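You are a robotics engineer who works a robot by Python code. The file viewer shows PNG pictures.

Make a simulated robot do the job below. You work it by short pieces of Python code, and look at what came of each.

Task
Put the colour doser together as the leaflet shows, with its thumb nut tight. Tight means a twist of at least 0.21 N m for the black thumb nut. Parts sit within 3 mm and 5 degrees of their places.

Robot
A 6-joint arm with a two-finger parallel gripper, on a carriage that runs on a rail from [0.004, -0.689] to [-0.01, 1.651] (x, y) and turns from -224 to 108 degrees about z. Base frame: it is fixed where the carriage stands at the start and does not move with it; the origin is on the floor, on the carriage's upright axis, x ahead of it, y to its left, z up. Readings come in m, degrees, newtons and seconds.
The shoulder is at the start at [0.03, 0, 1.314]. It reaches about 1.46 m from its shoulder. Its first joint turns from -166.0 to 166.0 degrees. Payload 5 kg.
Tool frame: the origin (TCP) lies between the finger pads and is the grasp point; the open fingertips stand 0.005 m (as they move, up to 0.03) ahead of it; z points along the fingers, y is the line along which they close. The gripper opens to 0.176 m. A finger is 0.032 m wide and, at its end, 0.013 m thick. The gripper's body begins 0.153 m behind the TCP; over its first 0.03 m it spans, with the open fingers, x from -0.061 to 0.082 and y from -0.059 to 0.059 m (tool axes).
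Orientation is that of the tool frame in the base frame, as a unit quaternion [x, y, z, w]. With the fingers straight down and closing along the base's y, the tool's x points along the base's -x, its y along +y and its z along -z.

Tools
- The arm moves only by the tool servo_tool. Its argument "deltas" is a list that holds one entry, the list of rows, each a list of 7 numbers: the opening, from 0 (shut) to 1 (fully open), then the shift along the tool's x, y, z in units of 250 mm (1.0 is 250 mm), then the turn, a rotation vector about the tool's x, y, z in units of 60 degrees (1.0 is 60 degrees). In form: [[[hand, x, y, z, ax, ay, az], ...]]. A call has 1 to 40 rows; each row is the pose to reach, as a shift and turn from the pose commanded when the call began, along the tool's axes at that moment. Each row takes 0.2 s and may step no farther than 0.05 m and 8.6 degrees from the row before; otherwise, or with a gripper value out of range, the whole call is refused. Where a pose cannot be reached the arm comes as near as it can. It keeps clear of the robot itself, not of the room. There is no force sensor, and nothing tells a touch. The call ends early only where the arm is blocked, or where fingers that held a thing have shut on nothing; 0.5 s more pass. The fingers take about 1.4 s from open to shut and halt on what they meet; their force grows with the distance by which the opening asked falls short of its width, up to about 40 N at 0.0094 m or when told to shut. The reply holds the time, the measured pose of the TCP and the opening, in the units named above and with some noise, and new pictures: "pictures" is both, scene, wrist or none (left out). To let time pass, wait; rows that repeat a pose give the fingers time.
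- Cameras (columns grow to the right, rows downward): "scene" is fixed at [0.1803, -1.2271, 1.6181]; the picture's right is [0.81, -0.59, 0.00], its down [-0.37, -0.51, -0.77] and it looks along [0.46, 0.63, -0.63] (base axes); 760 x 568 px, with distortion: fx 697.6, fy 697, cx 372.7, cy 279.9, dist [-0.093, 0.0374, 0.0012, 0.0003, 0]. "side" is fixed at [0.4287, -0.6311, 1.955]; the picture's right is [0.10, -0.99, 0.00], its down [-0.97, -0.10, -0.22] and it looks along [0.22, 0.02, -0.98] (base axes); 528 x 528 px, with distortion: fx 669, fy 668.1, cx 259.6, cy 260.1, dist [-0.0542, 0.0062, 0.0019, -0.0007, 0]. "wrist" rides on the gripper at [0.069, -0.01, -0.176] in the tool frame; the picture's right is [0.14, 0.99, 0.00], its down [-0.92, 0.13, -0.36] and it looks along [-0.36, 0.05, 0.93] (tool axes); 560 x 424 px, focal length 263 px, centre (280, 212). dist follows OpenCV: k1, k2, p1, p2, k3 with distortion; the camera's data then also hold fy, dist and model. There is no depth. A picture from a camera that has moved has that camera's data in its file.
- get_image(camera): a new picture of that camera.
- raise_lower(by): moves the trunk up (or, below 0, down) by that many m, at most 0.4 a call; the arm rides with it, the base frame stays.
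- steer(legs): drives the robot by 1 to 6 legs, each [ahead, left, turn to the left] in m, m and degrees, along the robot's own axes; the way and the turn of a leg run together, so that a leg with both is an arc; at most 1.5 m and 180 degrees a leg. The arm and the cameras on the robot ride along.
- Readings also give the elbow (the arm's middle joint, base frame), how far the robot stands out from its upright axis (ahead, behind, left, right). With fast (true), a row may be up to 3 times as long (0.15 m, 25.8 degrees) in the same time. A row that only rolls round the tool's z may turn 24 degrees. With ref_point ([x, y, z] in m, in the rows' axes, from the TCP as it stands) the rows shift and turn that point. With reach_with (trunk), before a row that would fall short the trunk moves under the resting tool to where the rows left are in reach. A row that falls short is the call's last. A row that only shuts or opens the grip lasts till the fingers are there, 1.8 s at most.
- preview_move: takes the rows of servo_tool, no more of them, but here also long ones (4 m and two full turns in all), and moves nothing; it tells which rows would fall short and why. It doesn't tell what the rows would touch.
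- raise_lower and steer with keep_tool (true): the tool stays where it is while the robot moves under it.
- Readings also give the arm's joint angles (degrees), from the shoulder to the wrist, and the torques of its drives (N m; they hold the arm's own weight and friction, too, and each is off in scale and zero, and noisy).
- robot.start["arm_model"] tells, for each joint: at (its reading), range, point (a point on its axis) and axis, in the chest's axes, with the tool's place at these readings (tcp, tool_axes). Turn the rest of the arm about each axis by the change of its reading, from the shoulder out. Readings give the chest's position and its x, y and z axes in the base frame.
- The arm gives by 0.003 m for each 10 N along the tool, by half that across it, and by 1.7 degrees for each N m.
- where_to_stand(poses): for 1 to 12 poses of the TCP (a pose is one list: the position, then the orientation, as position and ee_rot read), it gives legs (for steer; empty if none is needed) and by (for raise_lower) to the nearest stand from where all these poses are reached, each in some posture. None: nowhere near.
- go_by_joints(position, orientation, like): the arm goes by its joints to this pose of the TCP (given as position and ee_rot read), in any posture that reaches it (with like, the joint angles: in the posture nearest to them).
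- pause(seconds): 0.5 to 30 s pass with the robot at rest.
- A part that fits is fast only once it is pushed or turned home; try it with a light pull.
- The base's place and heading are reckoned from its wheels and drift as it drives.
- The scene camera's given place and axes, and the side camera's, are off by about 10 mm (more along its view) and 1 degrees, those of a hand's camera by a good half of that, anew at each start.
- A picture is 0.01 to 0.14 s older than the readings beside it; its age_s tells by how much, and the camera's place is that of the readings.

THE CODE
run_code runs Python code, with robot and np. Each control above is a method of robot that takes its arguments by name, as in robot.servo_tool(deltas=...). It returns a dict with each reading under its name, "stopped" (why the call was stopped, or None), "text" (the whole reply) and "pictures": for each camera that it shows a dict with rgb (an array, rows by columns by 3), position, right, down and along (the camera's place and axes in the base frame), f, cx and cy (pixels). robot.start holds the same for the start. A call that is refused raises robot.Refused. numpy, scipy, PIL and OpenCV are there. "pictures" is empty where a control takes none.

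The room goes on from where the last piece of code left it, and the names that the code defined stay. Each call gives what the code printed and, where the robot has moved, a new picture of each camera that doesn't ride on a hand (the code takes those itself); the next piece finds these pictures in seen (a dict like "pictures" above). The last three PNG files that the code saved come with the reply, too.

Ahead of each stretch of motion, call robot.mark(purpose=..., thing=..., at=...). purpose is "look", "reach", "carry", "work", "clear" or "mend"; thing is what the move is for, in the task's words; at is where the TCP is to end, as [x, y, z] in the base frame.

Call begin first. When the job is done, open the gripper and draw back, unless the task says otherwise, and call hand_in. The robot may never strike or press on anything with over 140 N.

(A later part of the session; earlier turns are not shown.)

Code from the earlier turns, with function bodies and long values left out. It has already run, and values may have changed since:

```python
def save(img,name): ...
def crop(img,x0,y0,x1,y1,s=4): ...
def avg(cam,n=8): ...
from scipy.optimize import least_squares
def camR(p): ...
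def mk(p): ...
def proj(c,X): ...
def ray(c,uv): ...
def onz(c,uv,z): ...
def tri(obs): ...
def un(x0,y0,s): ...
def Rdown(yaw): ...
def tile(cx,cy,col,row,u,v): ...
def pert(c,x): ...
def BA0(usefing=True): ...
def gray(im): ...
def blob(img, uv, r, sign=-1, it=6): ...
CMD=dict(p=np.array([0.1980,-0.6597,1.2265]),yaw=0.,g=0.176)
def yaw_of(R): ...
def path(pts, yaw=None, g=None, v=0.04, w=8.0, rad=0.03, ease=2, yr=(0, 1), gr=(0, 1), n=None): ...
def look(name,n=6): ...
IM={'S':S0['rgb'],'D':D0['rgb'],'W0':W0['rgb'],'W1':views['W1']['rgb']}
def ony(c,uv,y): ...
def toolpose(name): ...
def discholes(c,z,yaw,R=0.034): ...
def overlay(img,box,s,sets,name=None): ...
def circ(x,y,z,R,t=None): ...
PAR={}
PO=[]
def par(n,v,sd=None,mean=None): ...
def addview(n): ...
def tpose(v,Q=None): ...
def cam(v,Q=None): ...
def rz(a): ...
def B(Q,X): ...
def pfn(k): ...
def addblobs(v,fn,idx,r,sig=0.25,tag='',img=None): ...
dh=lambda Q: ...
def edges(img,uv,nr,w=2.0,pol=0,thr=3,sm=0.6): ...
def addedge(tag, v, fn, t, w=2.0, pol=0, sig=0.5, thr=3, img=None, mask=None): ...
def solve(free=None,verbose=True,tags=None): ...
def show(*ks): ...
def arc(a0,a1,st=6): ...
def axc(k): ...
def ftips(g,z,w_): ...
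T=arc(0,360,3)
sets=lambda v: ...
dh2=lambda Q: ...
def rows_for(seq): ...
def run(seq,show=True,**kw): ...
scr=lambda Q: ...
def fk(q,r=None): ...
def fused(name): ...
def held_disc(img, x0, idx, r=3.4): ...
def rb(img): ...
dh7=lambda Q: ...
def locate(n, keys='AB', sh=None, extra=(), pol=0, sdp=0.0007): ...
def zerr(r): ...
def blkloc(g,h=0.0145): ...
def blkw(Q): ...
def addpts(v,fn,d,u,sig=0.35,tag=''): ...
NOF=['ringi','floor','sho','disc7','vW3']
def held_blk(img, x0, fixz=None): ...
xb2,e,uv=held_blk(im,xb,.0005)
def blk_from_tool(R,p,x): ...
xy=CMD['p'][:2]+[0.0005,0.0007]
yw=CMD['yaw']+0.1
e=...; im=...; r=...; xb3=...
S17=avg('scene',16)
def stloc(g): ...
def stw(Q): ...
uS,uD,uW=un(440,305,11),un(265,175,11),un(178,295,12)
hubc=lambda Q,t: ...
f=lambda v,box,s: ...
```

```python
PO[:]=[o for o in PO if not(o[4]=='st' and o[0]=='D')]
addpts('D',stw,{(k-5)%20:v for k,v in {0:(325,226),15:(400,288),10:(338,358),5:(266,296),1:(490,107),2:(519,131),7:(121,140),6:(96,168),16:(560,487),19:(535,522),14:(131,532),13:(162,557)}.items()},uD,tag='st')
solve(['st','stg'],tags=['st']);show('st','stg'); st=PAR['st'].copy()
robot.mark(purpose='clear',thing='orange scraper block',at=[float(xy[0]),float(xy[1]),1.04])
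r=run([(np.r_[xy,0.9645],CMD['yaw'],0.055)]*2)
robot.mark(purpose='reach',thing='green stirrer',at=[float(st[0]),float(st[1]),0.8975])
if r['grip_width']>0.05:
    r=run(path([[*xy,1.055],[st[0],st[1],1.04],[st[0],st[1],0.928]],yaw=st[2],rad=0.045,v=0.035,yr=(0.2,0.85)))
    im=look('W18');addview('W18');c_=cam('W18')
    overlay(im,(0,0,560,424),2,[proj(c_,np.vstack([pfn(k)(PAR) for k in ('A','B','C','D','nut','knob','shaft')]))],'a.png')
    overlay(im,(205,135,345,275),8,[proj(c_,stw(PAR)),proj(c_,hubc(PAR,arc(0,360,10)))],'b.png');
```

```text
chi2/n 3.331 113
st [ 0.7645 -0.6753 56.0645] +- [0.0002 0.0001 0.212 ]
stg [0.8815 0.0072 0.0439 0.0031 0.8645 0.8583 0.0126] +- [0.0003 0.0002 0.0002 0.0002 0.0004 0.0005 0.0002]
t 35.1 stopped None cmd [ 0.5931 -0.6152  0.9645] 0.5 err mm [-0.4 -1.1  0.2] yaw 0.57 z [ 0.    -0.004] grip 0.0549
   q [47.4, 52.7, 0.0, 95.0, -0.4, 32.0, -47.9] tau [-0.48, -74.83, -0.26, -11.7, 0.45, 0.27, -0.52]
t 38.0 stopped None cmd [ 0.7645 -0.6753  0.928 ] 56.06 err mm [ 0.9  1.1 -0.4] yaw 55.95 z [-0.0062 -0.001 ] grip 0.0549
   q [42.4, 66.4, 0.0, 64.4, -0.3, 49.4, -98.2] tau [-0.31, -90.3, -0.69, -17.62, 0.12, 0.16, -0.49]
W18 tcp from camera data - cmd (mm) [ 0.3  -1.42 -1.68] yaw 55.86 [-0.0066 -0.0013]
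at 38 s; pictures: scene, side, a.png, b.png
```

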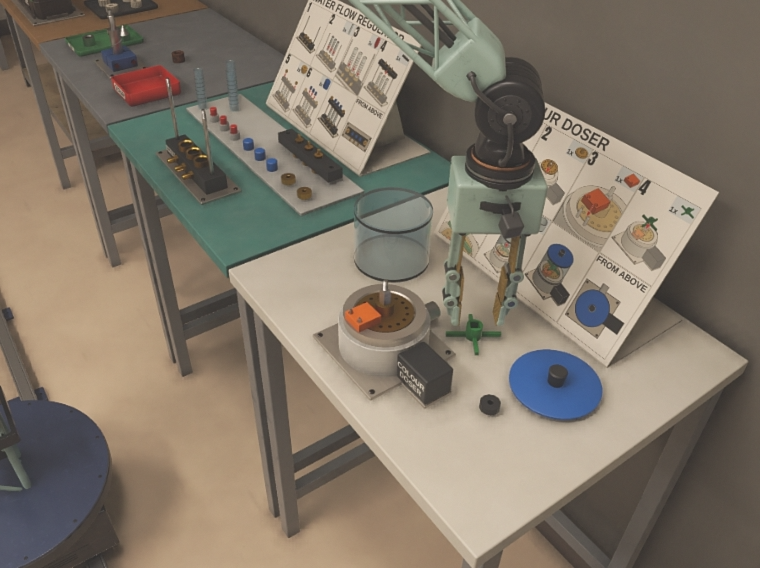

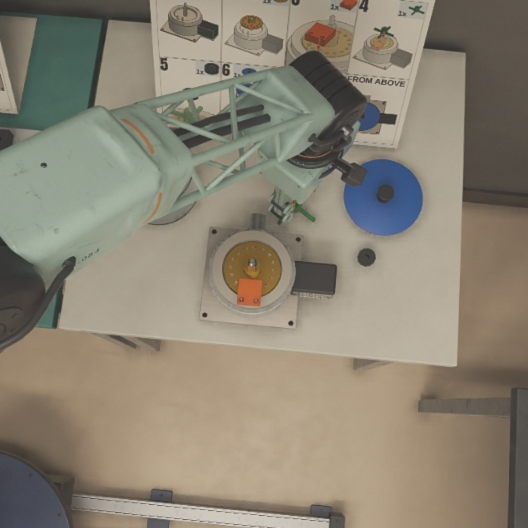

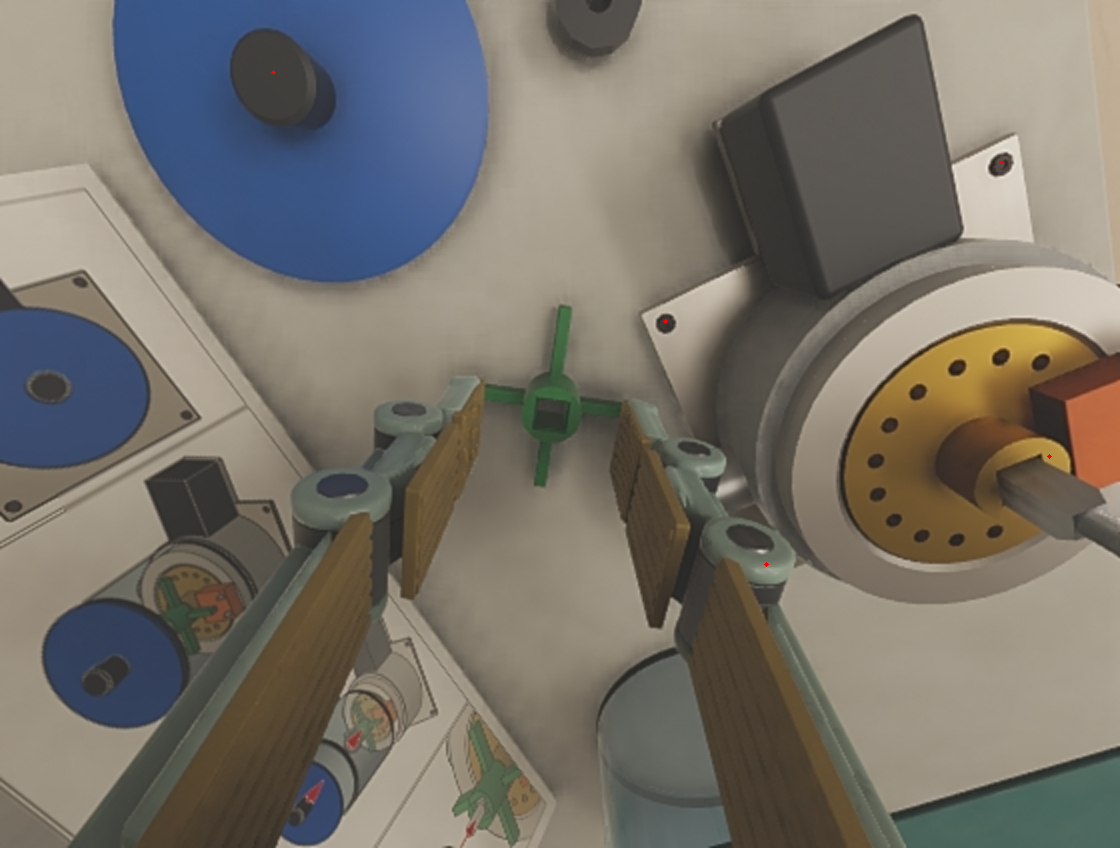

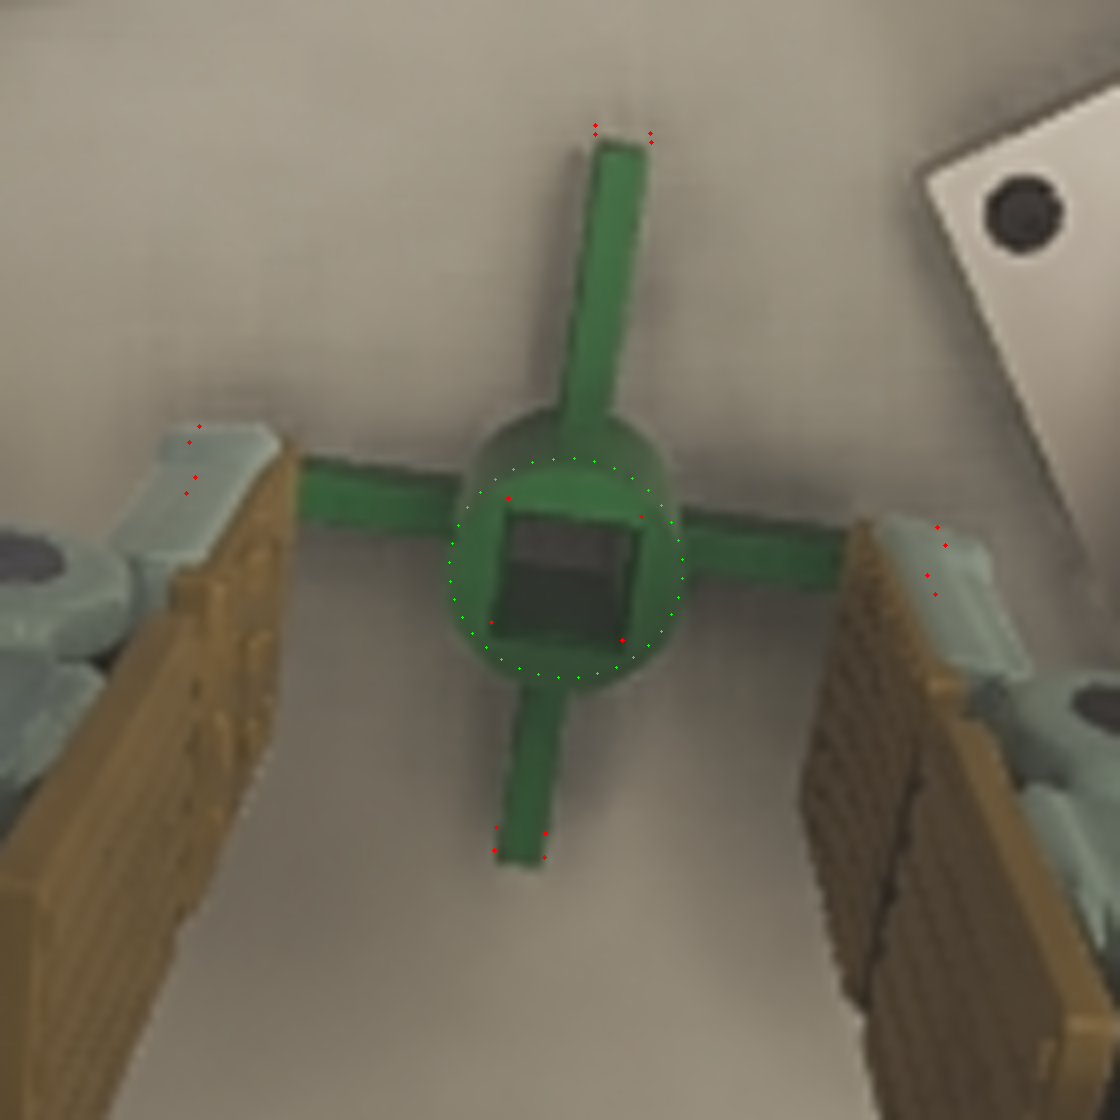

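```python
u=un(205,135,8)
addpts('W18',stw,{0:(624,653),15:(489,636),5:(642,529),10:(505,510),1:(545,869),2:(495,862),11:(596,148),12:(651,156)},u,tag='st',sig=.3)
for i,o in enumerate(PO):
    if o[4]=='st' and o[0]!='W18': PO[i]=(o[0],o[1],o[2],0.6,'st')
w2=un(0,0,2)
for k,q in dict(C=u(1023,213),B=w2(1001,165),knob=w2(272,77)).items(): PO.append(('W18',pfn(k),np.atleast_2d(q),0.3 if k!='knob' else .6,'w18'))
par('dd',[0,0,0.3,0.9318],[.0005,.0005,3,.002])
dhd=lambda Q:discholes(Q['ax']+Q['dd'][:2],Q['dd'][3],Q['dd'][2],Q['discg'][0])
solve(['vW18','st','stg'],tags=['st','w18'])
S18=avg('scene',8);D18=avg('side',8);IM['S18']=S18['rgb'];IM['D18']=D18['rgb']
print(addblobs('W18',dhd,[11,12,13,14,15,0,1,2,3,4],3.6,tag='dd'),addblobs('S18',dhd,[11,12,13,14,15,0,1,4,5],1.6,tag='dd'))
addedge('shi','W18',axc('shi'),arc(-80,20,5),pol=0); addedge('ringo','W18',axc('ringo'),arc(45,105,5),pol=1)
solve([k for k in PAR if k not in NOF]); show('st','stg','dd','ax','zt','cM','vW18','knob','discg')
R,p=tpose('W18');print(p-CMD['p'],yaw_of(R),R[:2,2]);c_=cam('W18')
for q in [(300,457),(300,527),(455,537),(690,507),(845,590),(845,532),(690,524),(690,570)]: print(q,np.round((onz(c_,u(*q),PAR['stg'][4])-np.r_[PAR['st'][:2],0])@rz(PAR['st'][2])*1e3,1))
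overlay(IM['W18'],(205,135,345,275),8,[proj(c_,stw(PAR)),proj(c_,hubc(PAR,arc(0,360,10)))],'b.png');
sqr=lambda z,h=.006:B(PAR,[[h,h,z],[h,-h,z],[-h,-h,z],[-h,h,z]])
overlay(IM['W18'],(380,120,560,310),6,[proj(c_,dhd(PAR)),proj(c_,np.vstack([sqr(.9497),sqr(.971)])),proj(c_,circ(*PAR['ax'],.9497,.0143)),proj(c_,axc('shi')(PAR,T)),proj(c_,axc('ringo')(PAR,T))],'a.png');
```

```text
chi2/n 2.326 141
10 9
chi2/n 0.648 1098
st [ 0.7647 -0.6749 56.1236] +- [0.0002 0.0002 0.1708]
stg [0.8823 0.0073 0.0437 0.003  0.8655 0.8585 0.0124] +- [0.0005 0.0001 0.0002 0.0001 0.0006 0.0008 0.0002]
dd [-0.0005 -0.0004  0.7689  0.9326] +- [0.0001 0.0002 0.1215 0.0003]
ax [ 0.6323 -0.6152] +- [0.0002 0.0002]
zt [0.8582] +- [0.0005]
cM [ 0.0049 -0.0123  0.0042 -0.0067  0.0001 -0.0075] +- [0.0002 0.0003 0.0004 0.0009 0.0008 0.0008]
vW18 [-0.0002 -0.0005 -0.0001  0.0007  0.001   0.0003] +- [0.0002 0.0003 0.0003 0.0012 0.0012 0.0011]
knob [ 0.7936 -0.825   0.8909] +- [0.0006 0.0006 0.0011]
discg [0.0341 0.8655 0.8833 0.0445] +- [0.     0.0003 0.0005 0.05  ]
[ 0.0007 -0.0002 -0.001 ] 55.915849469949514 [-0.006  -0.0022]
(300, 457) [ -4.6 -31.4 865.5]
(300, 527) [  3.8 -30.6 865.5]
(455, 537) [  2.5 -12.8 865.5]
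(690, 507) [ -4.9  13.5 865.5]
(845, 590) [  2.6  33.  865.5]
(845, 532) [ -4.4  31.7 865.5]
(690, 524) [ -2.9  13.8 865.5]
(690, 570) [  2.7  14.7 865.5]
at 38 s; pictures: b.png, a.png
```

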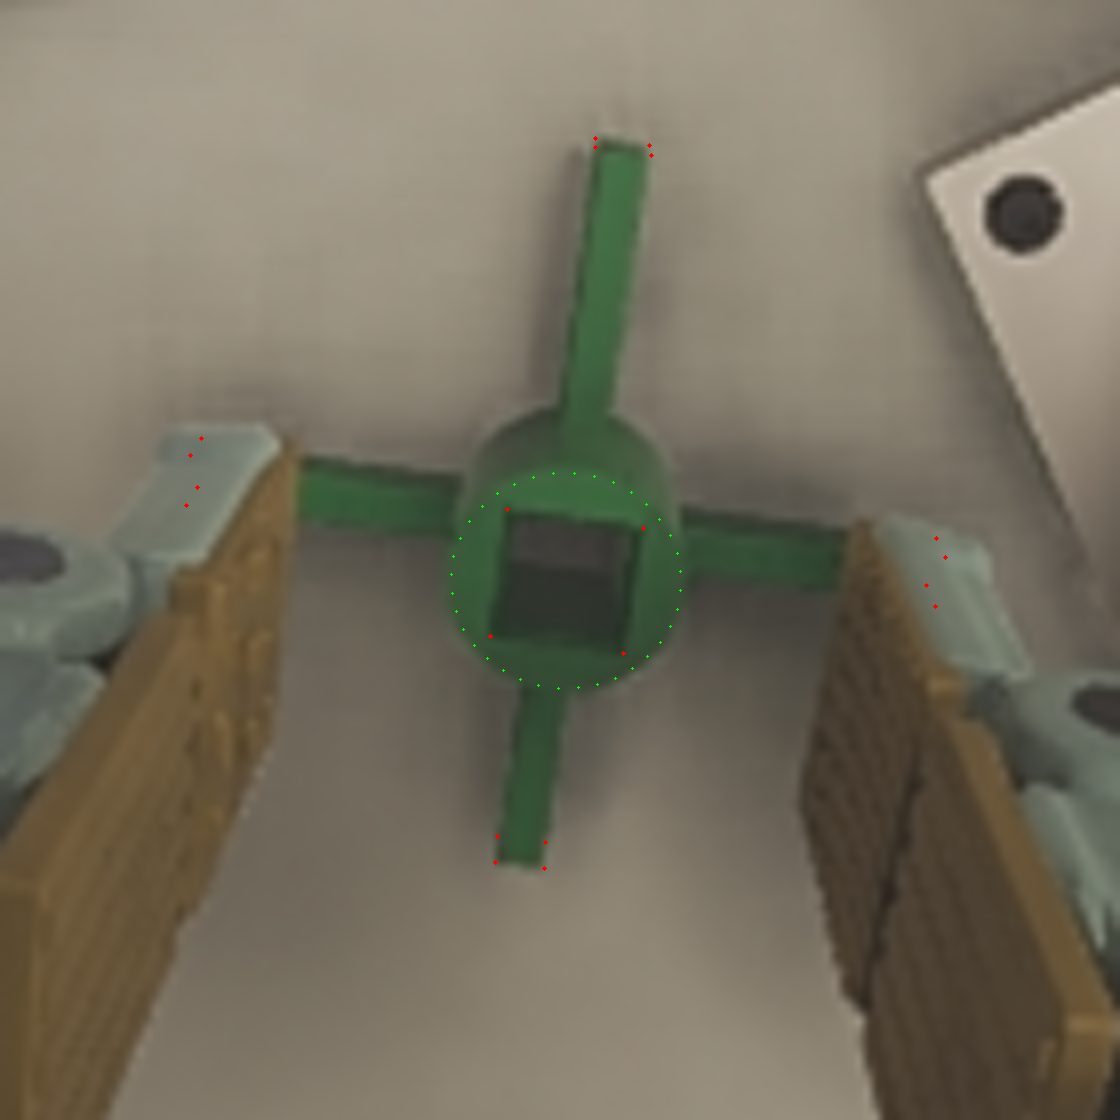

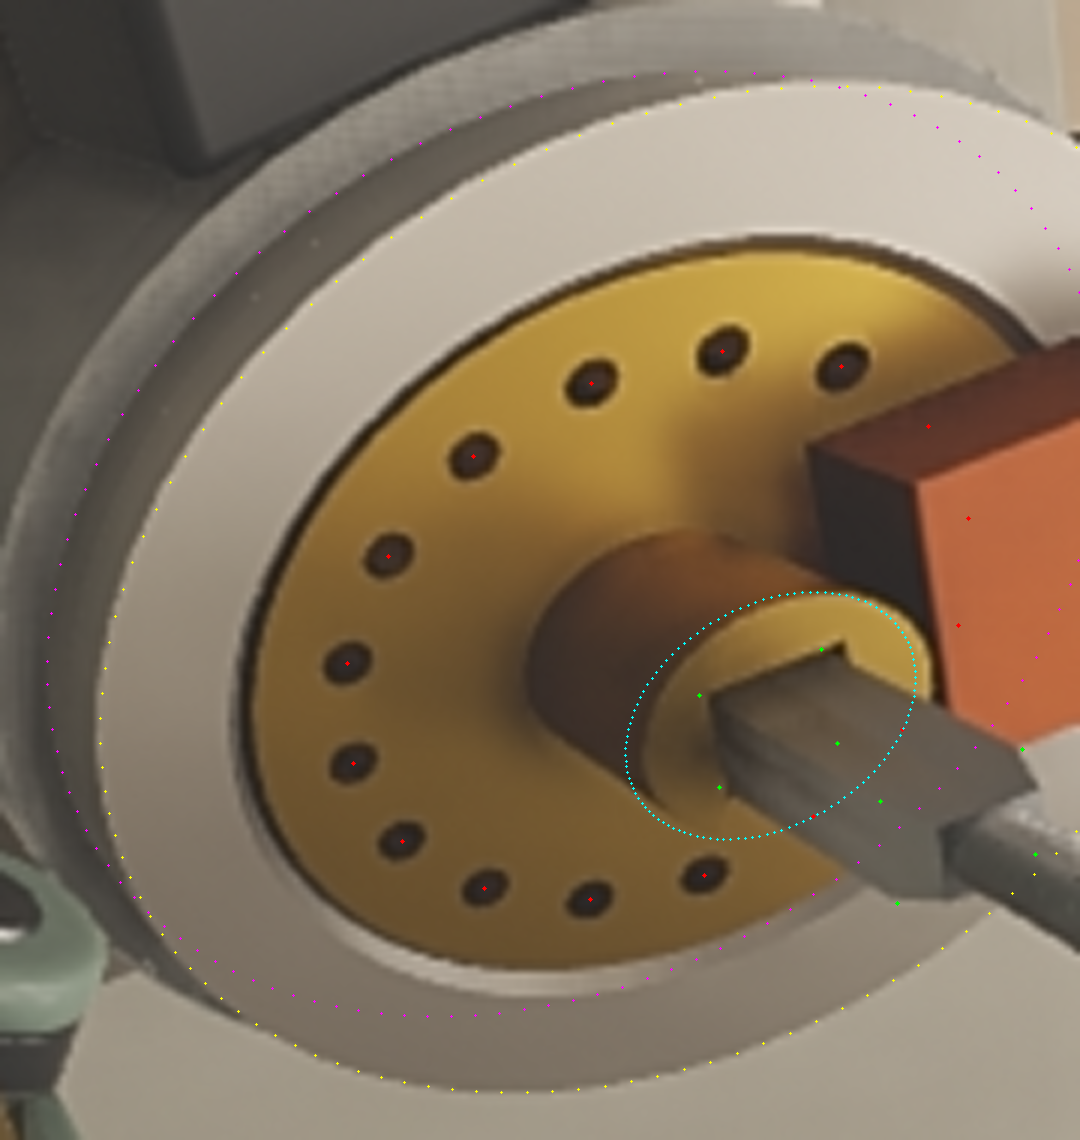

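```python
st=PAR['st'].copy()
def held_st(img,x0,zs=.0006):
    # stirrer in the tool frame: square bore at the top and the near arm's sides
    c=cam('T');g=PAR['stg'];x=np.array(x0,float);ch=np.dstack([img[...,1]-.5*img[...,0]-.3*img[...,2]]*3);dz=g[0]-g[4]
    s=np.linspace(-.005,.005,9);sa=np.linspace(.02,.04,12)
    def curves(x,dt=0):
        L=[np.c_[0*s+x[4],-(s+dt),0*s]@rz(90*k).T for k in range(4)]
        for k in (0,2): L+=[np.c_[sa+dt,0*sa-x[5],0*sa+dz]@rz(90*k).T,np.c_[sa-dt,0*sa+x[5],0*sa+dz]@rz(90*k).T]
        return np.vstack(L)@rz(x[3]).T+x[:3]
    for it in range(4):
        uv=proj(c,curves(x));tg=proj(c,curves(x,1e-5))-uv;tg/=np.linalg.norm(tg,axis=1)[:,None];nr=np.c_[-tg[:,1],tg[:,0]]
        o,ok=edges(ch,uv,nr,2.5 if it<2 else 1.5,pol=1,thr=1.5)
        q=least_squares(lambda x:np.r_[((proj(c,curves(x))-o)*nr).sum(1)[ok]/.3,(x[2]-x0[2])/zs,(x[4]-.0073)/.0003,(x[5]-.003)/.0005],x,loss='soft_l1',x_scale='jac');x=q.x
    return x,(ok.sum(),round(float(np.std(q.fun)*.3),2)),proj(c,curves(x))
tgt=np.r_[st[:2]-[0.0003,-0.0002],0.898]
r=run(path([tgt],yaw=st[2],g=0.042,v=0.013))
im=look('W19'); xs,e,uv=held_st(im,[0,0,0.8973-PAR['stg'][0],0,.0073,.003]);print(xs,e)
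if not r['stopped'] and np.abs(xs[:2]).max()<0.002 and e[0]>60:
    r=run([(tgt,CMD['yaw'],0.0)])
    im=look('W20'); xs,e,uv=held_st(im,xs);print(xs,e)
overlay(im,(205,135,345,275),8,[uv],'a.png');
```

```text
t 39.3 stopped None cmd [ 0.7644 -0.6747  0.898 ] 56.12 err mm [ 0.7  0.2 -0.3] yaw 55.79 z [ 0.0001 -0.0045] grip 0.0416
   q [42.4, 68.0, 0.0, 64.5, -0.3, 47.3, -98.2] tau [0.13, -88.57, -0.37, -16.49, 0.22, -0.15, -0.51]
W19 tcp from camera data - cmd (mm) [-0.26 -0.86 -0.14] yaw 55.95 [-0.0007 -0.0051]
[ 0.0008  0.0007  0.015  -0.3312  0.0069  0.0026] (np.int64(82), 0.48)
t 40.0 stopped None cmd [ 0.7644 -0.6747  0.898 ] 56.12 err mm [ 0.6  0.3 -0.5] yaw 55.79 z [ 0.0001 -0.0045] grip 0.0256
   q [42.4, 68.0, 0.0, 64.4, -0.3, 47.4, -98.2] tau [-0.14, -90.0, 0.06, -16.8, 0.23, 0.06, -0.5]
W20 tcp from camera data - cmd (mm) [-0.31 -0.83 -0.32] yaw 55.94 [-0.0016 -0.0043]
[ 0.0006 -0.0002  0.015   0.1568  0.007   0.0024] (np.int64(73), 0.6)
at 40 s; pictures: scene, side, a.png
```

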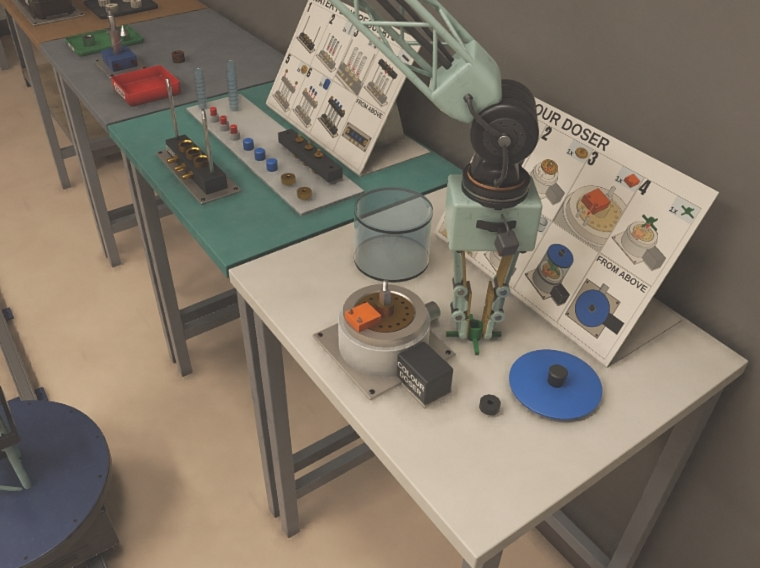

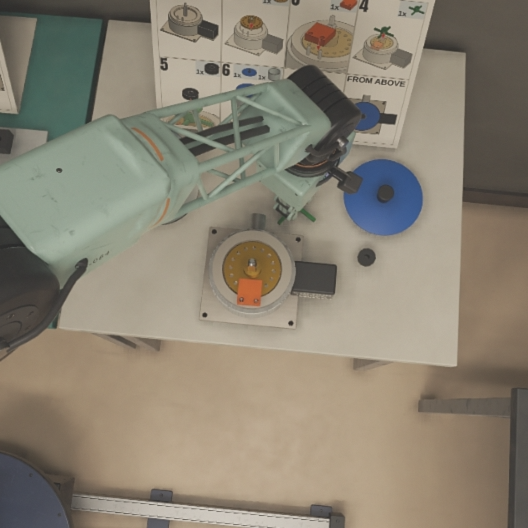

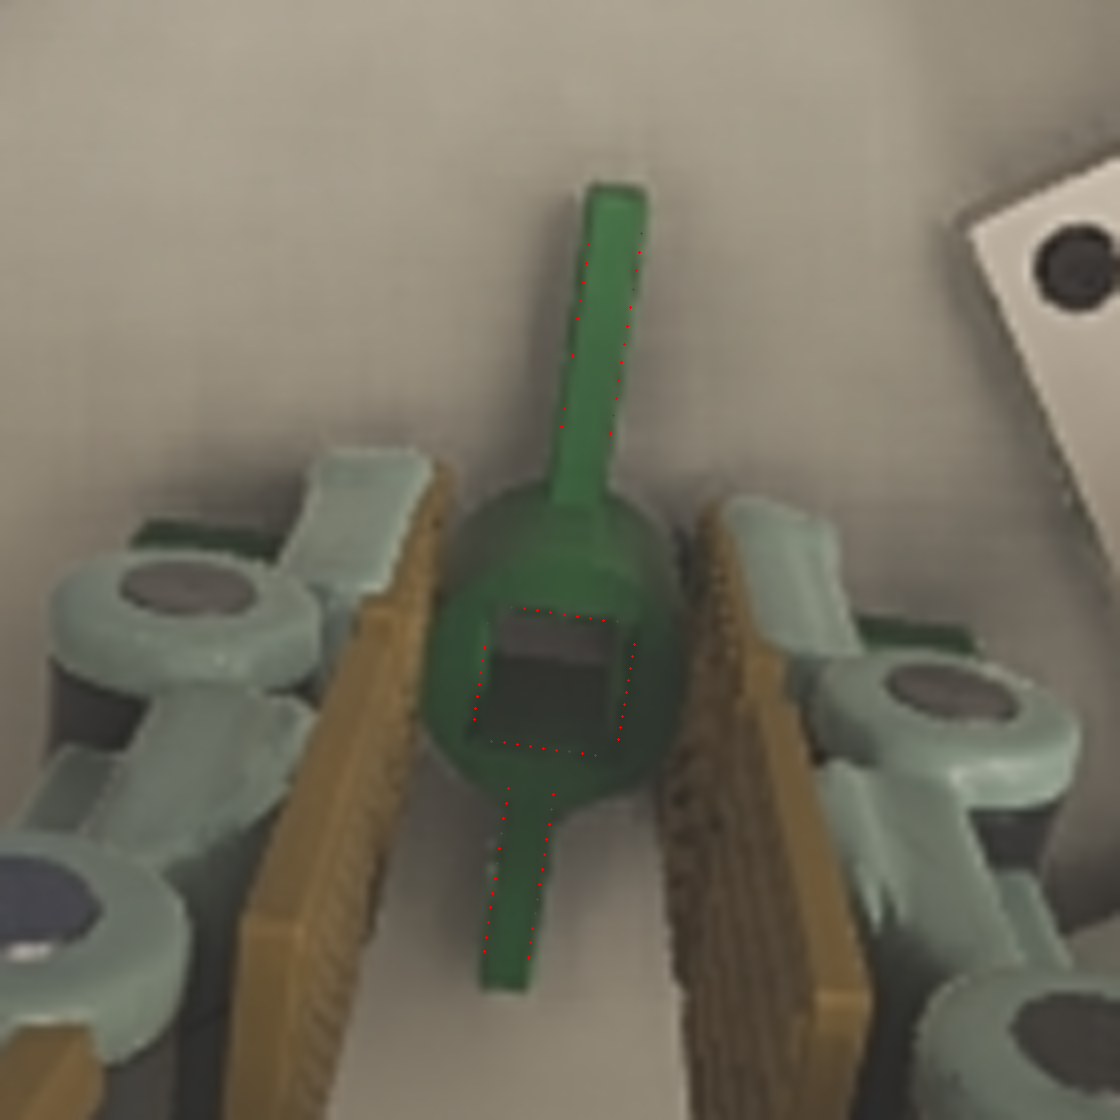

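```python
ax=PAR['ax'].copy(); yw=90+PAR['byaw'][0]+0.2
t_=np.r_[ax,0]-Rdown(yw)@np.r_[xs[:2],0]
robot.mark(purpose='carry',thing='green stirrer',at=[float(t_[0]),float(t_[1]),0.990])
p=CMD['p']
sq=path([[p[0],p[1],1.0],[p[0]-.04,p[1]+.018,1.068],[t_[0],t_[1],1.068],[t_[0],t_[1],1.036]],yaw=yw,v=0.03,rad=0.025,yr=(0.15,0.8))
sq+=[(np.r_[t_[:2],z],yw,0.) for z in (1.029,1.021,1.0145)]
r=run(sq); print(zerr(r))
im=look('W21')
def locate2(n,keys,holes,sh=None):
    R,p=locate(n,keys); tag='loc'+n; c=cam(n); rad=0.0028*263/((np.r_[PAR['ax'],.9326]-c['t'])@c['R'][:,2])
    print(addblobs(n,dhd,holes,rad,tag=tag,img=rb(IM[n]),sig=.3))
    if sh is not None: addedge(tag,n,axc('shi'),sh,w=1.5)
    solve(['v'+n],tags=[tag]); R,p=tpose(n); print(n,'tcp',p,'- cmd mm',np.round((p-CMD['p'])*1e3,2),'yaw',round(yaw_of(R),2),R[:2,2]); return R,p
R,p=locate2('W21','BC',[10,11,13,14],arc(225,315,5))
xs2,e,uv=held_st(im,xs);print(xs2,e); print('stirrer - axis',p+R@(xs2[:3]+[0,0,.024])-np.r_[ax,0])
c_=cam('W21')
overlay(im,(195,90,365,270),6,[uv,proj(c_,np.vstack([pfn(k)(PAR) for k in ('B','C','shaft')])),proj(c_,dhd(PAR)),proj(c_,axc('shi')(PAR,T))],'a.png');
```

```text
t 43.6 stopped None cmd [ 0.6321 -0.6146  1.0145] 90.54 err mm [-0.2 -0.5 -0.3] yaw 90.65 z [ 0. -0.] grip 0.0256
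   q [45.5, 51.0, 0.0, 90.7, -0.1, 38.3, -136.2] tau [0.09, -79.22, -0.08, -14.85, 0.11, 0.05, -0.44]
-0.18405679997091084
W21 tcp from camera data - cmd (mm) [ 1.   -2.42 -0.33] yaw 90.69 [ 0.0003 -0.0019]
W21 tcp [ 0.632  -0.6158  1.0147] - cmd mm [-0.15 -1.18  0.24] yaw 90.62 [-0.0007 -0.0015]
4
chi2/n 1.22 36
W21 tcp [ 0.6323 -0.6161  1.0146] - cmd mm [ 0.2  -1.49  0.13] yaw 90.62 [-0.0012 -0.0013]
[ 0.0002  0.0005  0.015  -0.7042  0.0073  0.0028] (np.int64(73), 0.34)
stirrer - axis [-0.0005 -0.0011  0.9756]
at 44 s; pictures: scene, side, a.png
```

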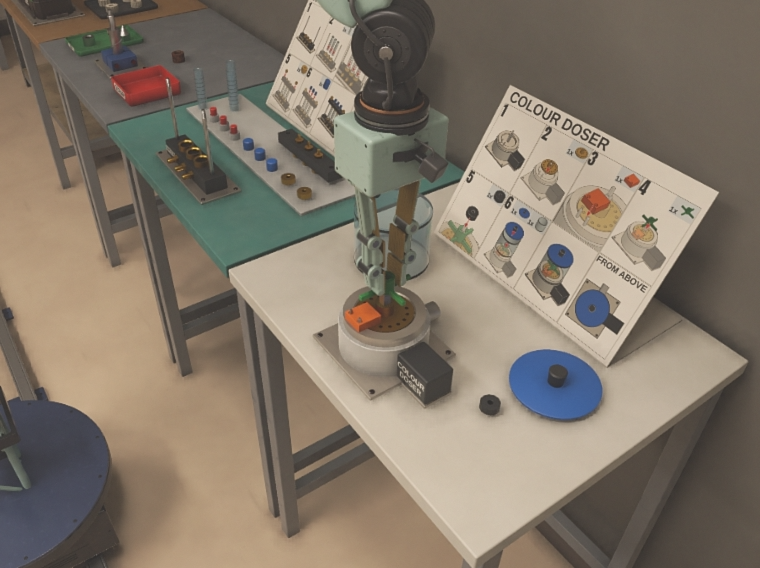

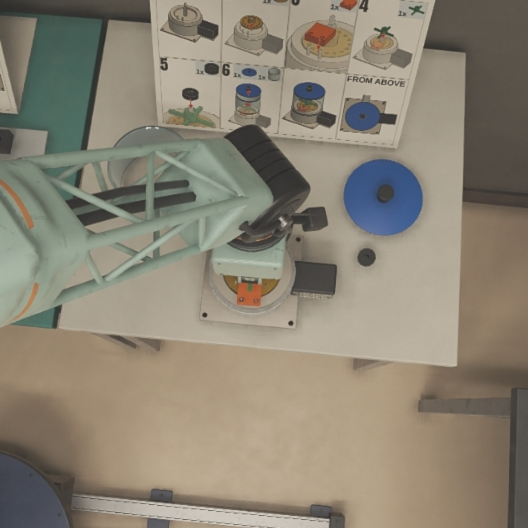

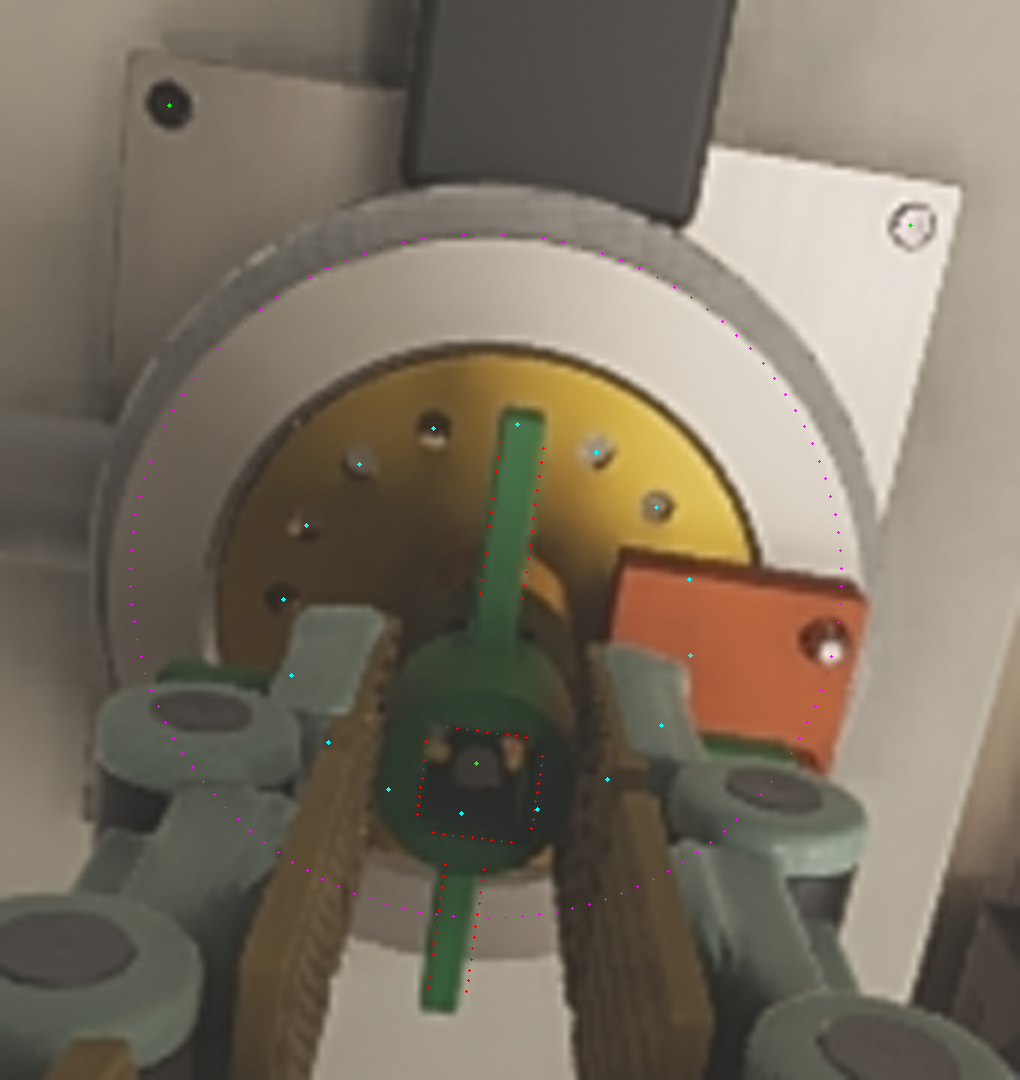

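```python
xy=CMD['p'][:2]+[-0.0001,0.0012]; yw=CMD['yaw']-0.1
r=run([(np.r_[xy,z],yw,0.) for z in (1.013,1.011,1.008,1.005)]); print(zerr(r))
im=look('W22')
if zerr(r)<1.3 and not r['stopped']:
    r=run(path([[*xy,0.9875]],v=0.007)); print(zerr(r))
    im=look('W23')
overlay(im,(195,90,365,290),6,[],'a.png')
S23=avg('scene',6); save(crop(S23['rgb'],340,260,430,350,10),'b.png')
```

```text
t 44.6 stopped None cmd [ 0.632  -0.6134  1.005 ] 90.44 err mm [ 0.9 -0.4 -0.1] yaw 90.65 z [-0.0028 -0.0057] grip 0.0256
   q [45.4, 51.5, 0.0, 90.9, -0.4, 37.4, -135.8] tau [-2.27, -78.12, -0.55, -14.61, 1.03, 0.72, -0.61]
0.3512056669077168
W22 tcp from camera data - cmd (mm) [ 0.74 -2.45 -0.9 ] yaw 90.68 [-0.0019 -0.0077]
t 45.6 stopped None cmd [ 0.632  -0.6134  0.9875] 90.44 err mm [ 0.6 -0.3  3.2] yaw 90.65 z [ 0.     -0.0057] grip 0.0256
   q [45.4, 52.4, 0.0, 91.0, -0.3, 36.3, -136.0] tau [-2.29, -68.3, -0.39, -10.54, 0.76, 0.99, -0.44]
3.827241752152988
W23 tcp from camera data - cmd (mm) [-1.61 -1.64  2.94] yaw 90.7 [ 0.0014 -0.0065]
at 46 s; pictures: scene, side, a.png, b.png
```

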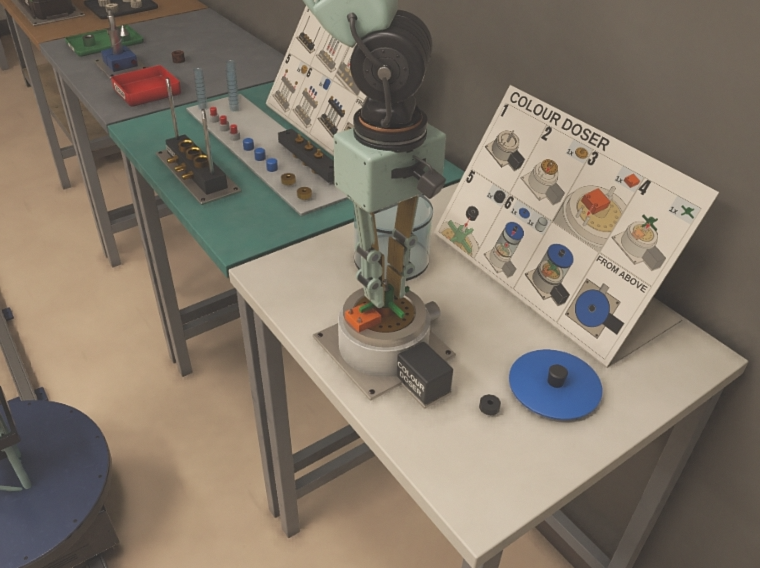

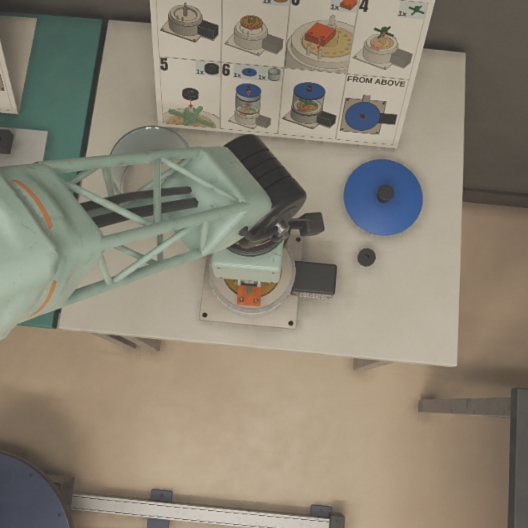

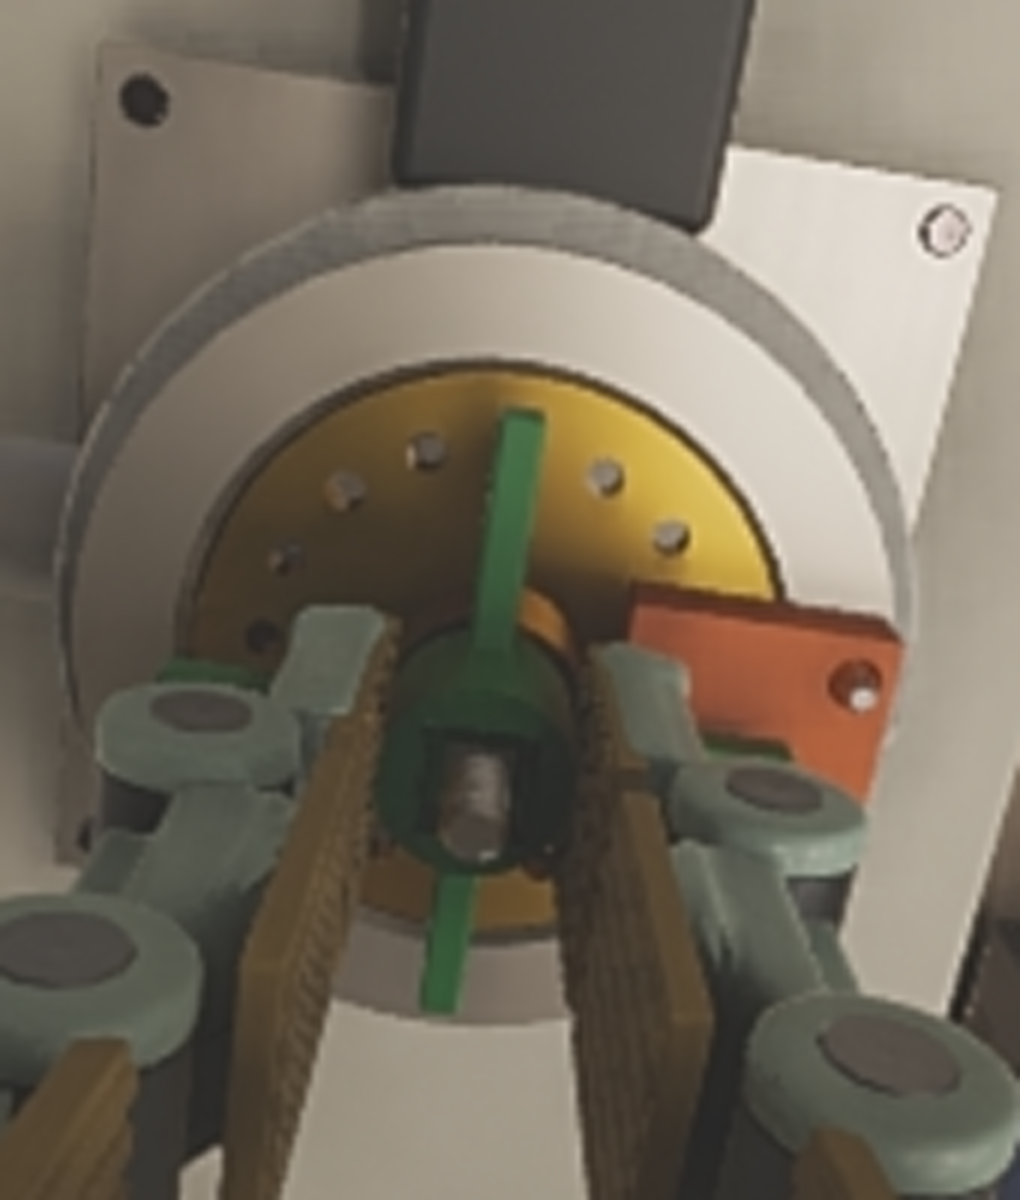

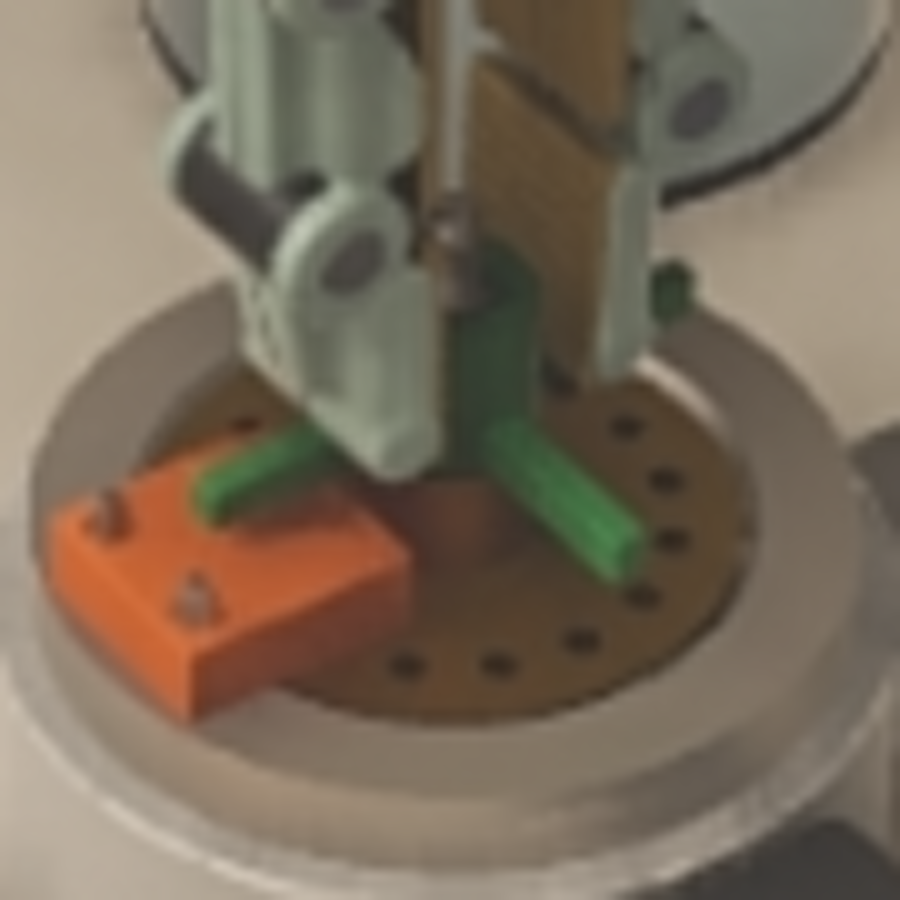

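```python
par('nt',[PAR['nut'][0],PAR['nut'][1],0.],[.01,.01,100]);par('ntg',[0.0146,0.8736,0.0044])
def poly(t,ap,yaw,n=12):
    d=(t-np.radians(yaw)+np.pi/n)%(2*np.pi/n)-np.pi/n; return ap/np.cos(d)
c_=cam('W12'); t=arc(0,360,3)
uv=proj(c_,circ(*PAR['nut'],0.0148,t)); ce=proj(c_,PAR['nut'])[0]; nr=uv-ce;nr/=np.linalg.norm(nr,axis=1)[:,None]
o,ok=edges(IM['W12'],uv,nr,2.5,pol=1,sm=.5); X=np.array([onz(c_,q,.8736) for q in o]); cc=X.mean(0); rr=np.linalg.norm(X-cc,axis=1); th=np.arctan2(*(X-cc)[:,1::-1].T)
print(cc,rr.mean(),[(n,round(abs(np.mean((rr-rr.mean())*np.exp(1j*n*th)))*2e3,3)) for n in (6,8,10,12,14,16)])
flat=(np.degrees(np.angle(np.mean((rr-rr.mean())*np.exp(12j*th))))/12+15)%30; print('flat normal at',flat)
par('nt',[cc[0],cc[1],flat],[.01,.01,100])
nto=lambda Q,t:circ(*Q['nt'][:2],Q['ntg'][1],poly(t,Q['ntg'][0],Q['nt'][2]),t)
nti=lambda Q,t:circ(*Q['nt'][:2],Q['ntg'][1],Q['ntg'][2],t)
ntb=lambda Q,t:circ(*Q['nt'][:2],Q['zt'][0],poly(t,Q['ntg'][0],Q['nt'][2]),t)
for it in range(2):
    addedge('nto','W12',nto,arc(0,360,5),pol=1);addedge('nti','W12',nti,arc(0,360,20),pol=1,thr=1.5)
    addedge('nto','W10',nto,arc(-130,10,8),pol=1);addedge('nto','W7',nto,arc(-130,10,8),pol=1);addedge('nto','S',nto,arc(-30,110,8),pol=1)
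    solve(['nt','ntg'],tags=['nto','nti'])
show('nt','ntg')
def f(v,s=14,h=25):
    q=proj(cam(v),PAR['nut'])[0].astype(int); return overlay(255*(IM[v]/255)**.6,(q[0]-h,q[1]-h,q[0]+h,q[1]+h),s,[proj(cam(v),g_(PAR,arc(0,360,6))) for g_ in (nto,nti,ntb)])
save(np.hstack([f('W12',10),f('W10',10),f('S',10)]),'a.png')
save(np.hstack([crop(IM['W2'],0,340,50,395,14),crop(IM['W10'],250,205,300,260,14)]),'b.png')
```

```text
[ 0.6842 -0.8026  0.8736] 0.014790258369445442 [(6, np.float64(0.135)), (8, np.float64(0.1)), (10, np.float64(0.079)), (12, np.float64(0.285)), (14, np.float64(0.091)), (16, np.float64(0.082))]
flat normal at 11.285709295557798
chi2/n 0.139 149
chi2/n 0.138 149
nt [ 0.6843 -0.8026 11.6853] +- [0.0001 0.0001 1.0516]
ntg [0.0146 0.8735 0.0043] +- [0.0001 0.0002 0.0001]
at 46 s; pictures: a.png, b.png
```

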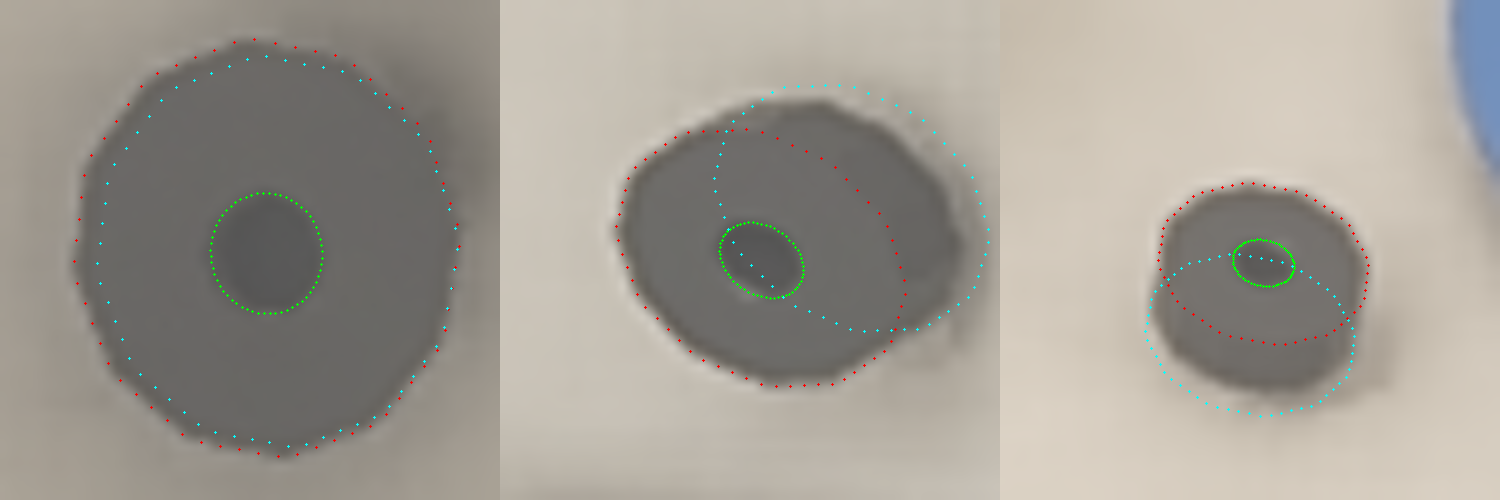

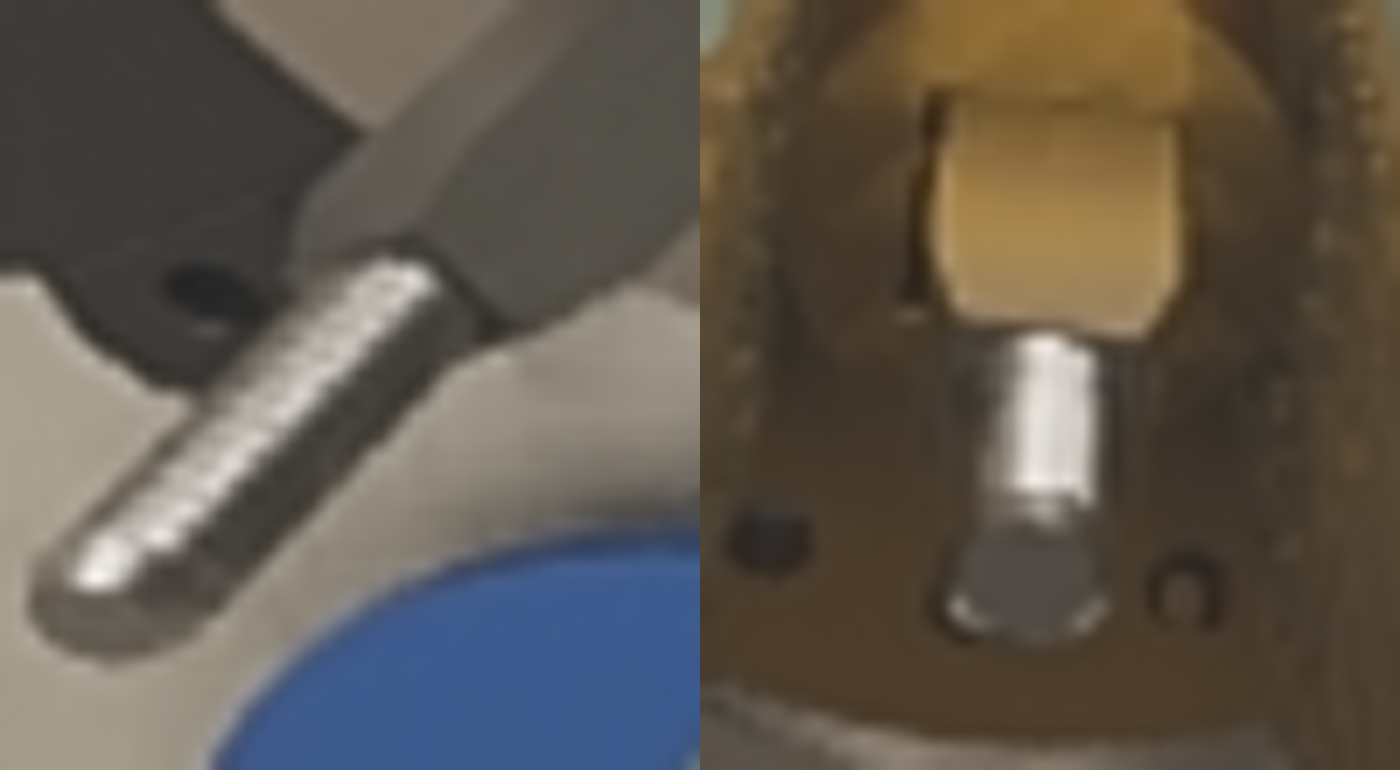

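```python
par('lid',PAR['knob'][:2],.01);par('lidg',[0.0675,0.868],.01)
lidc=lambda Q,t:circ(*Q['lid'],Q['lidg'][1],Q['lidg'][0],t)
for w_ in (5,3,2):
    for v,t in (('S',arc(-30,130,8)),('D',arc(0,360,8)),('W7',arc(0,360,8)),('W10',arc(0,360,8)),('W18',arc(0,180,8)),('W12',arc(130,230,8))): addedge('lid',v,lidc,t,w=w_,pol=[1,0,-1])
    solve(['lid','lidg'],tags=['lid'])
show('lid','lidg')
nt=PAR['nt'].copy(); yw=nt[2]+90
cor=np.r_[nt[:2],0]+np.array([[sx*.016,sy*.035,0] for sx in(-1,0,1) for sy in(-1,1)])@Rdown(yw).T
cl=np.linalg.norm(cor[:,:2]-PAR['lid'],axis=1).min()-PAR['lidg'][0]; print('finger to lid',cl)
robot.mark(purpose='clear',thing='green stirrer',at=[float(xy[0]),float(xy[1]),1.04])
r=run([(np.r_[xy+[0,-.0007],0.9905],CMD['yaw'],0.042)]*2)
robot.mark(purpose='reach',thing='black thumb nut',at=[float(nt[0]),float(nt[1]),0.8905])
if r['grip_width']>0.038:
    r=run(path([[*CMD['p'][:2],1.055],[nt[0],nt[1],1.02],[nt[0],nt[1],0.918]],yaw=yw,rad=0.03,v=0.035,yr=(0.2,0.85)))
    im=look('W24');addview('W24');c_=cam('W24')
    overlay(im,(0,0,560,424),2,[proj(c_,np.vstack([pfn(k)(PAR) for k in ('A','B','C','D','nut','knob','shaft')])),proj(c_,lidc(PAR,T))],'a.png')
    overlay(255*(im/255)**.7,(225,155,325,255),10,[proj(c_,g_(PAR,arc(0,360,6))) for g_ in (nto,nti)],'b.png');
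```

```text
chi2/n 0.217 194
chi2/n 0.218 194
chi2/n 0.218 194
lid [ 0.7938 -0.8247] +- [0.0001 0.0001]
lidg [0.0682 0.8674] +- [0.0001 0.0002]
finger to lid 0.005108439973977794
t 46.4 stopped None cmd [ 0.632  -0.6141  0.9905] 90.44 err mm [-0.4  0.5  0.3] yaw 90.65 z [-0.0043  0.0014] grip 0.0425
   q [45.4, 52.5, 0.0, 90.7, -0.3, 36.9, -135.9] tau [0.19, -75.18, -0.33, -13.12, 0.17, 0.13, -0.48]
t 49.3 stopped None cmd [ 0.6843 -0.8026  0.918 ] 101.69 err mm [ 0.6 -1.2 -0.1] yaw 101.77 z [-0.0003  0.0028] grip 0.0425
   q [50.8, 70.6, 0.0, 54.9, 0.1, 54.6, -152.7] tau [0.22, -91.78, -0.54, -18.81, 0.37, 0.17, -0.49]
W24 tcp from camera data - cmd (mm) [-0.63 -1.06  0.66] yaw 101.85 [0.0016 0.0015]
at 49 s; pictures: scene, side, a.png, b.png
```

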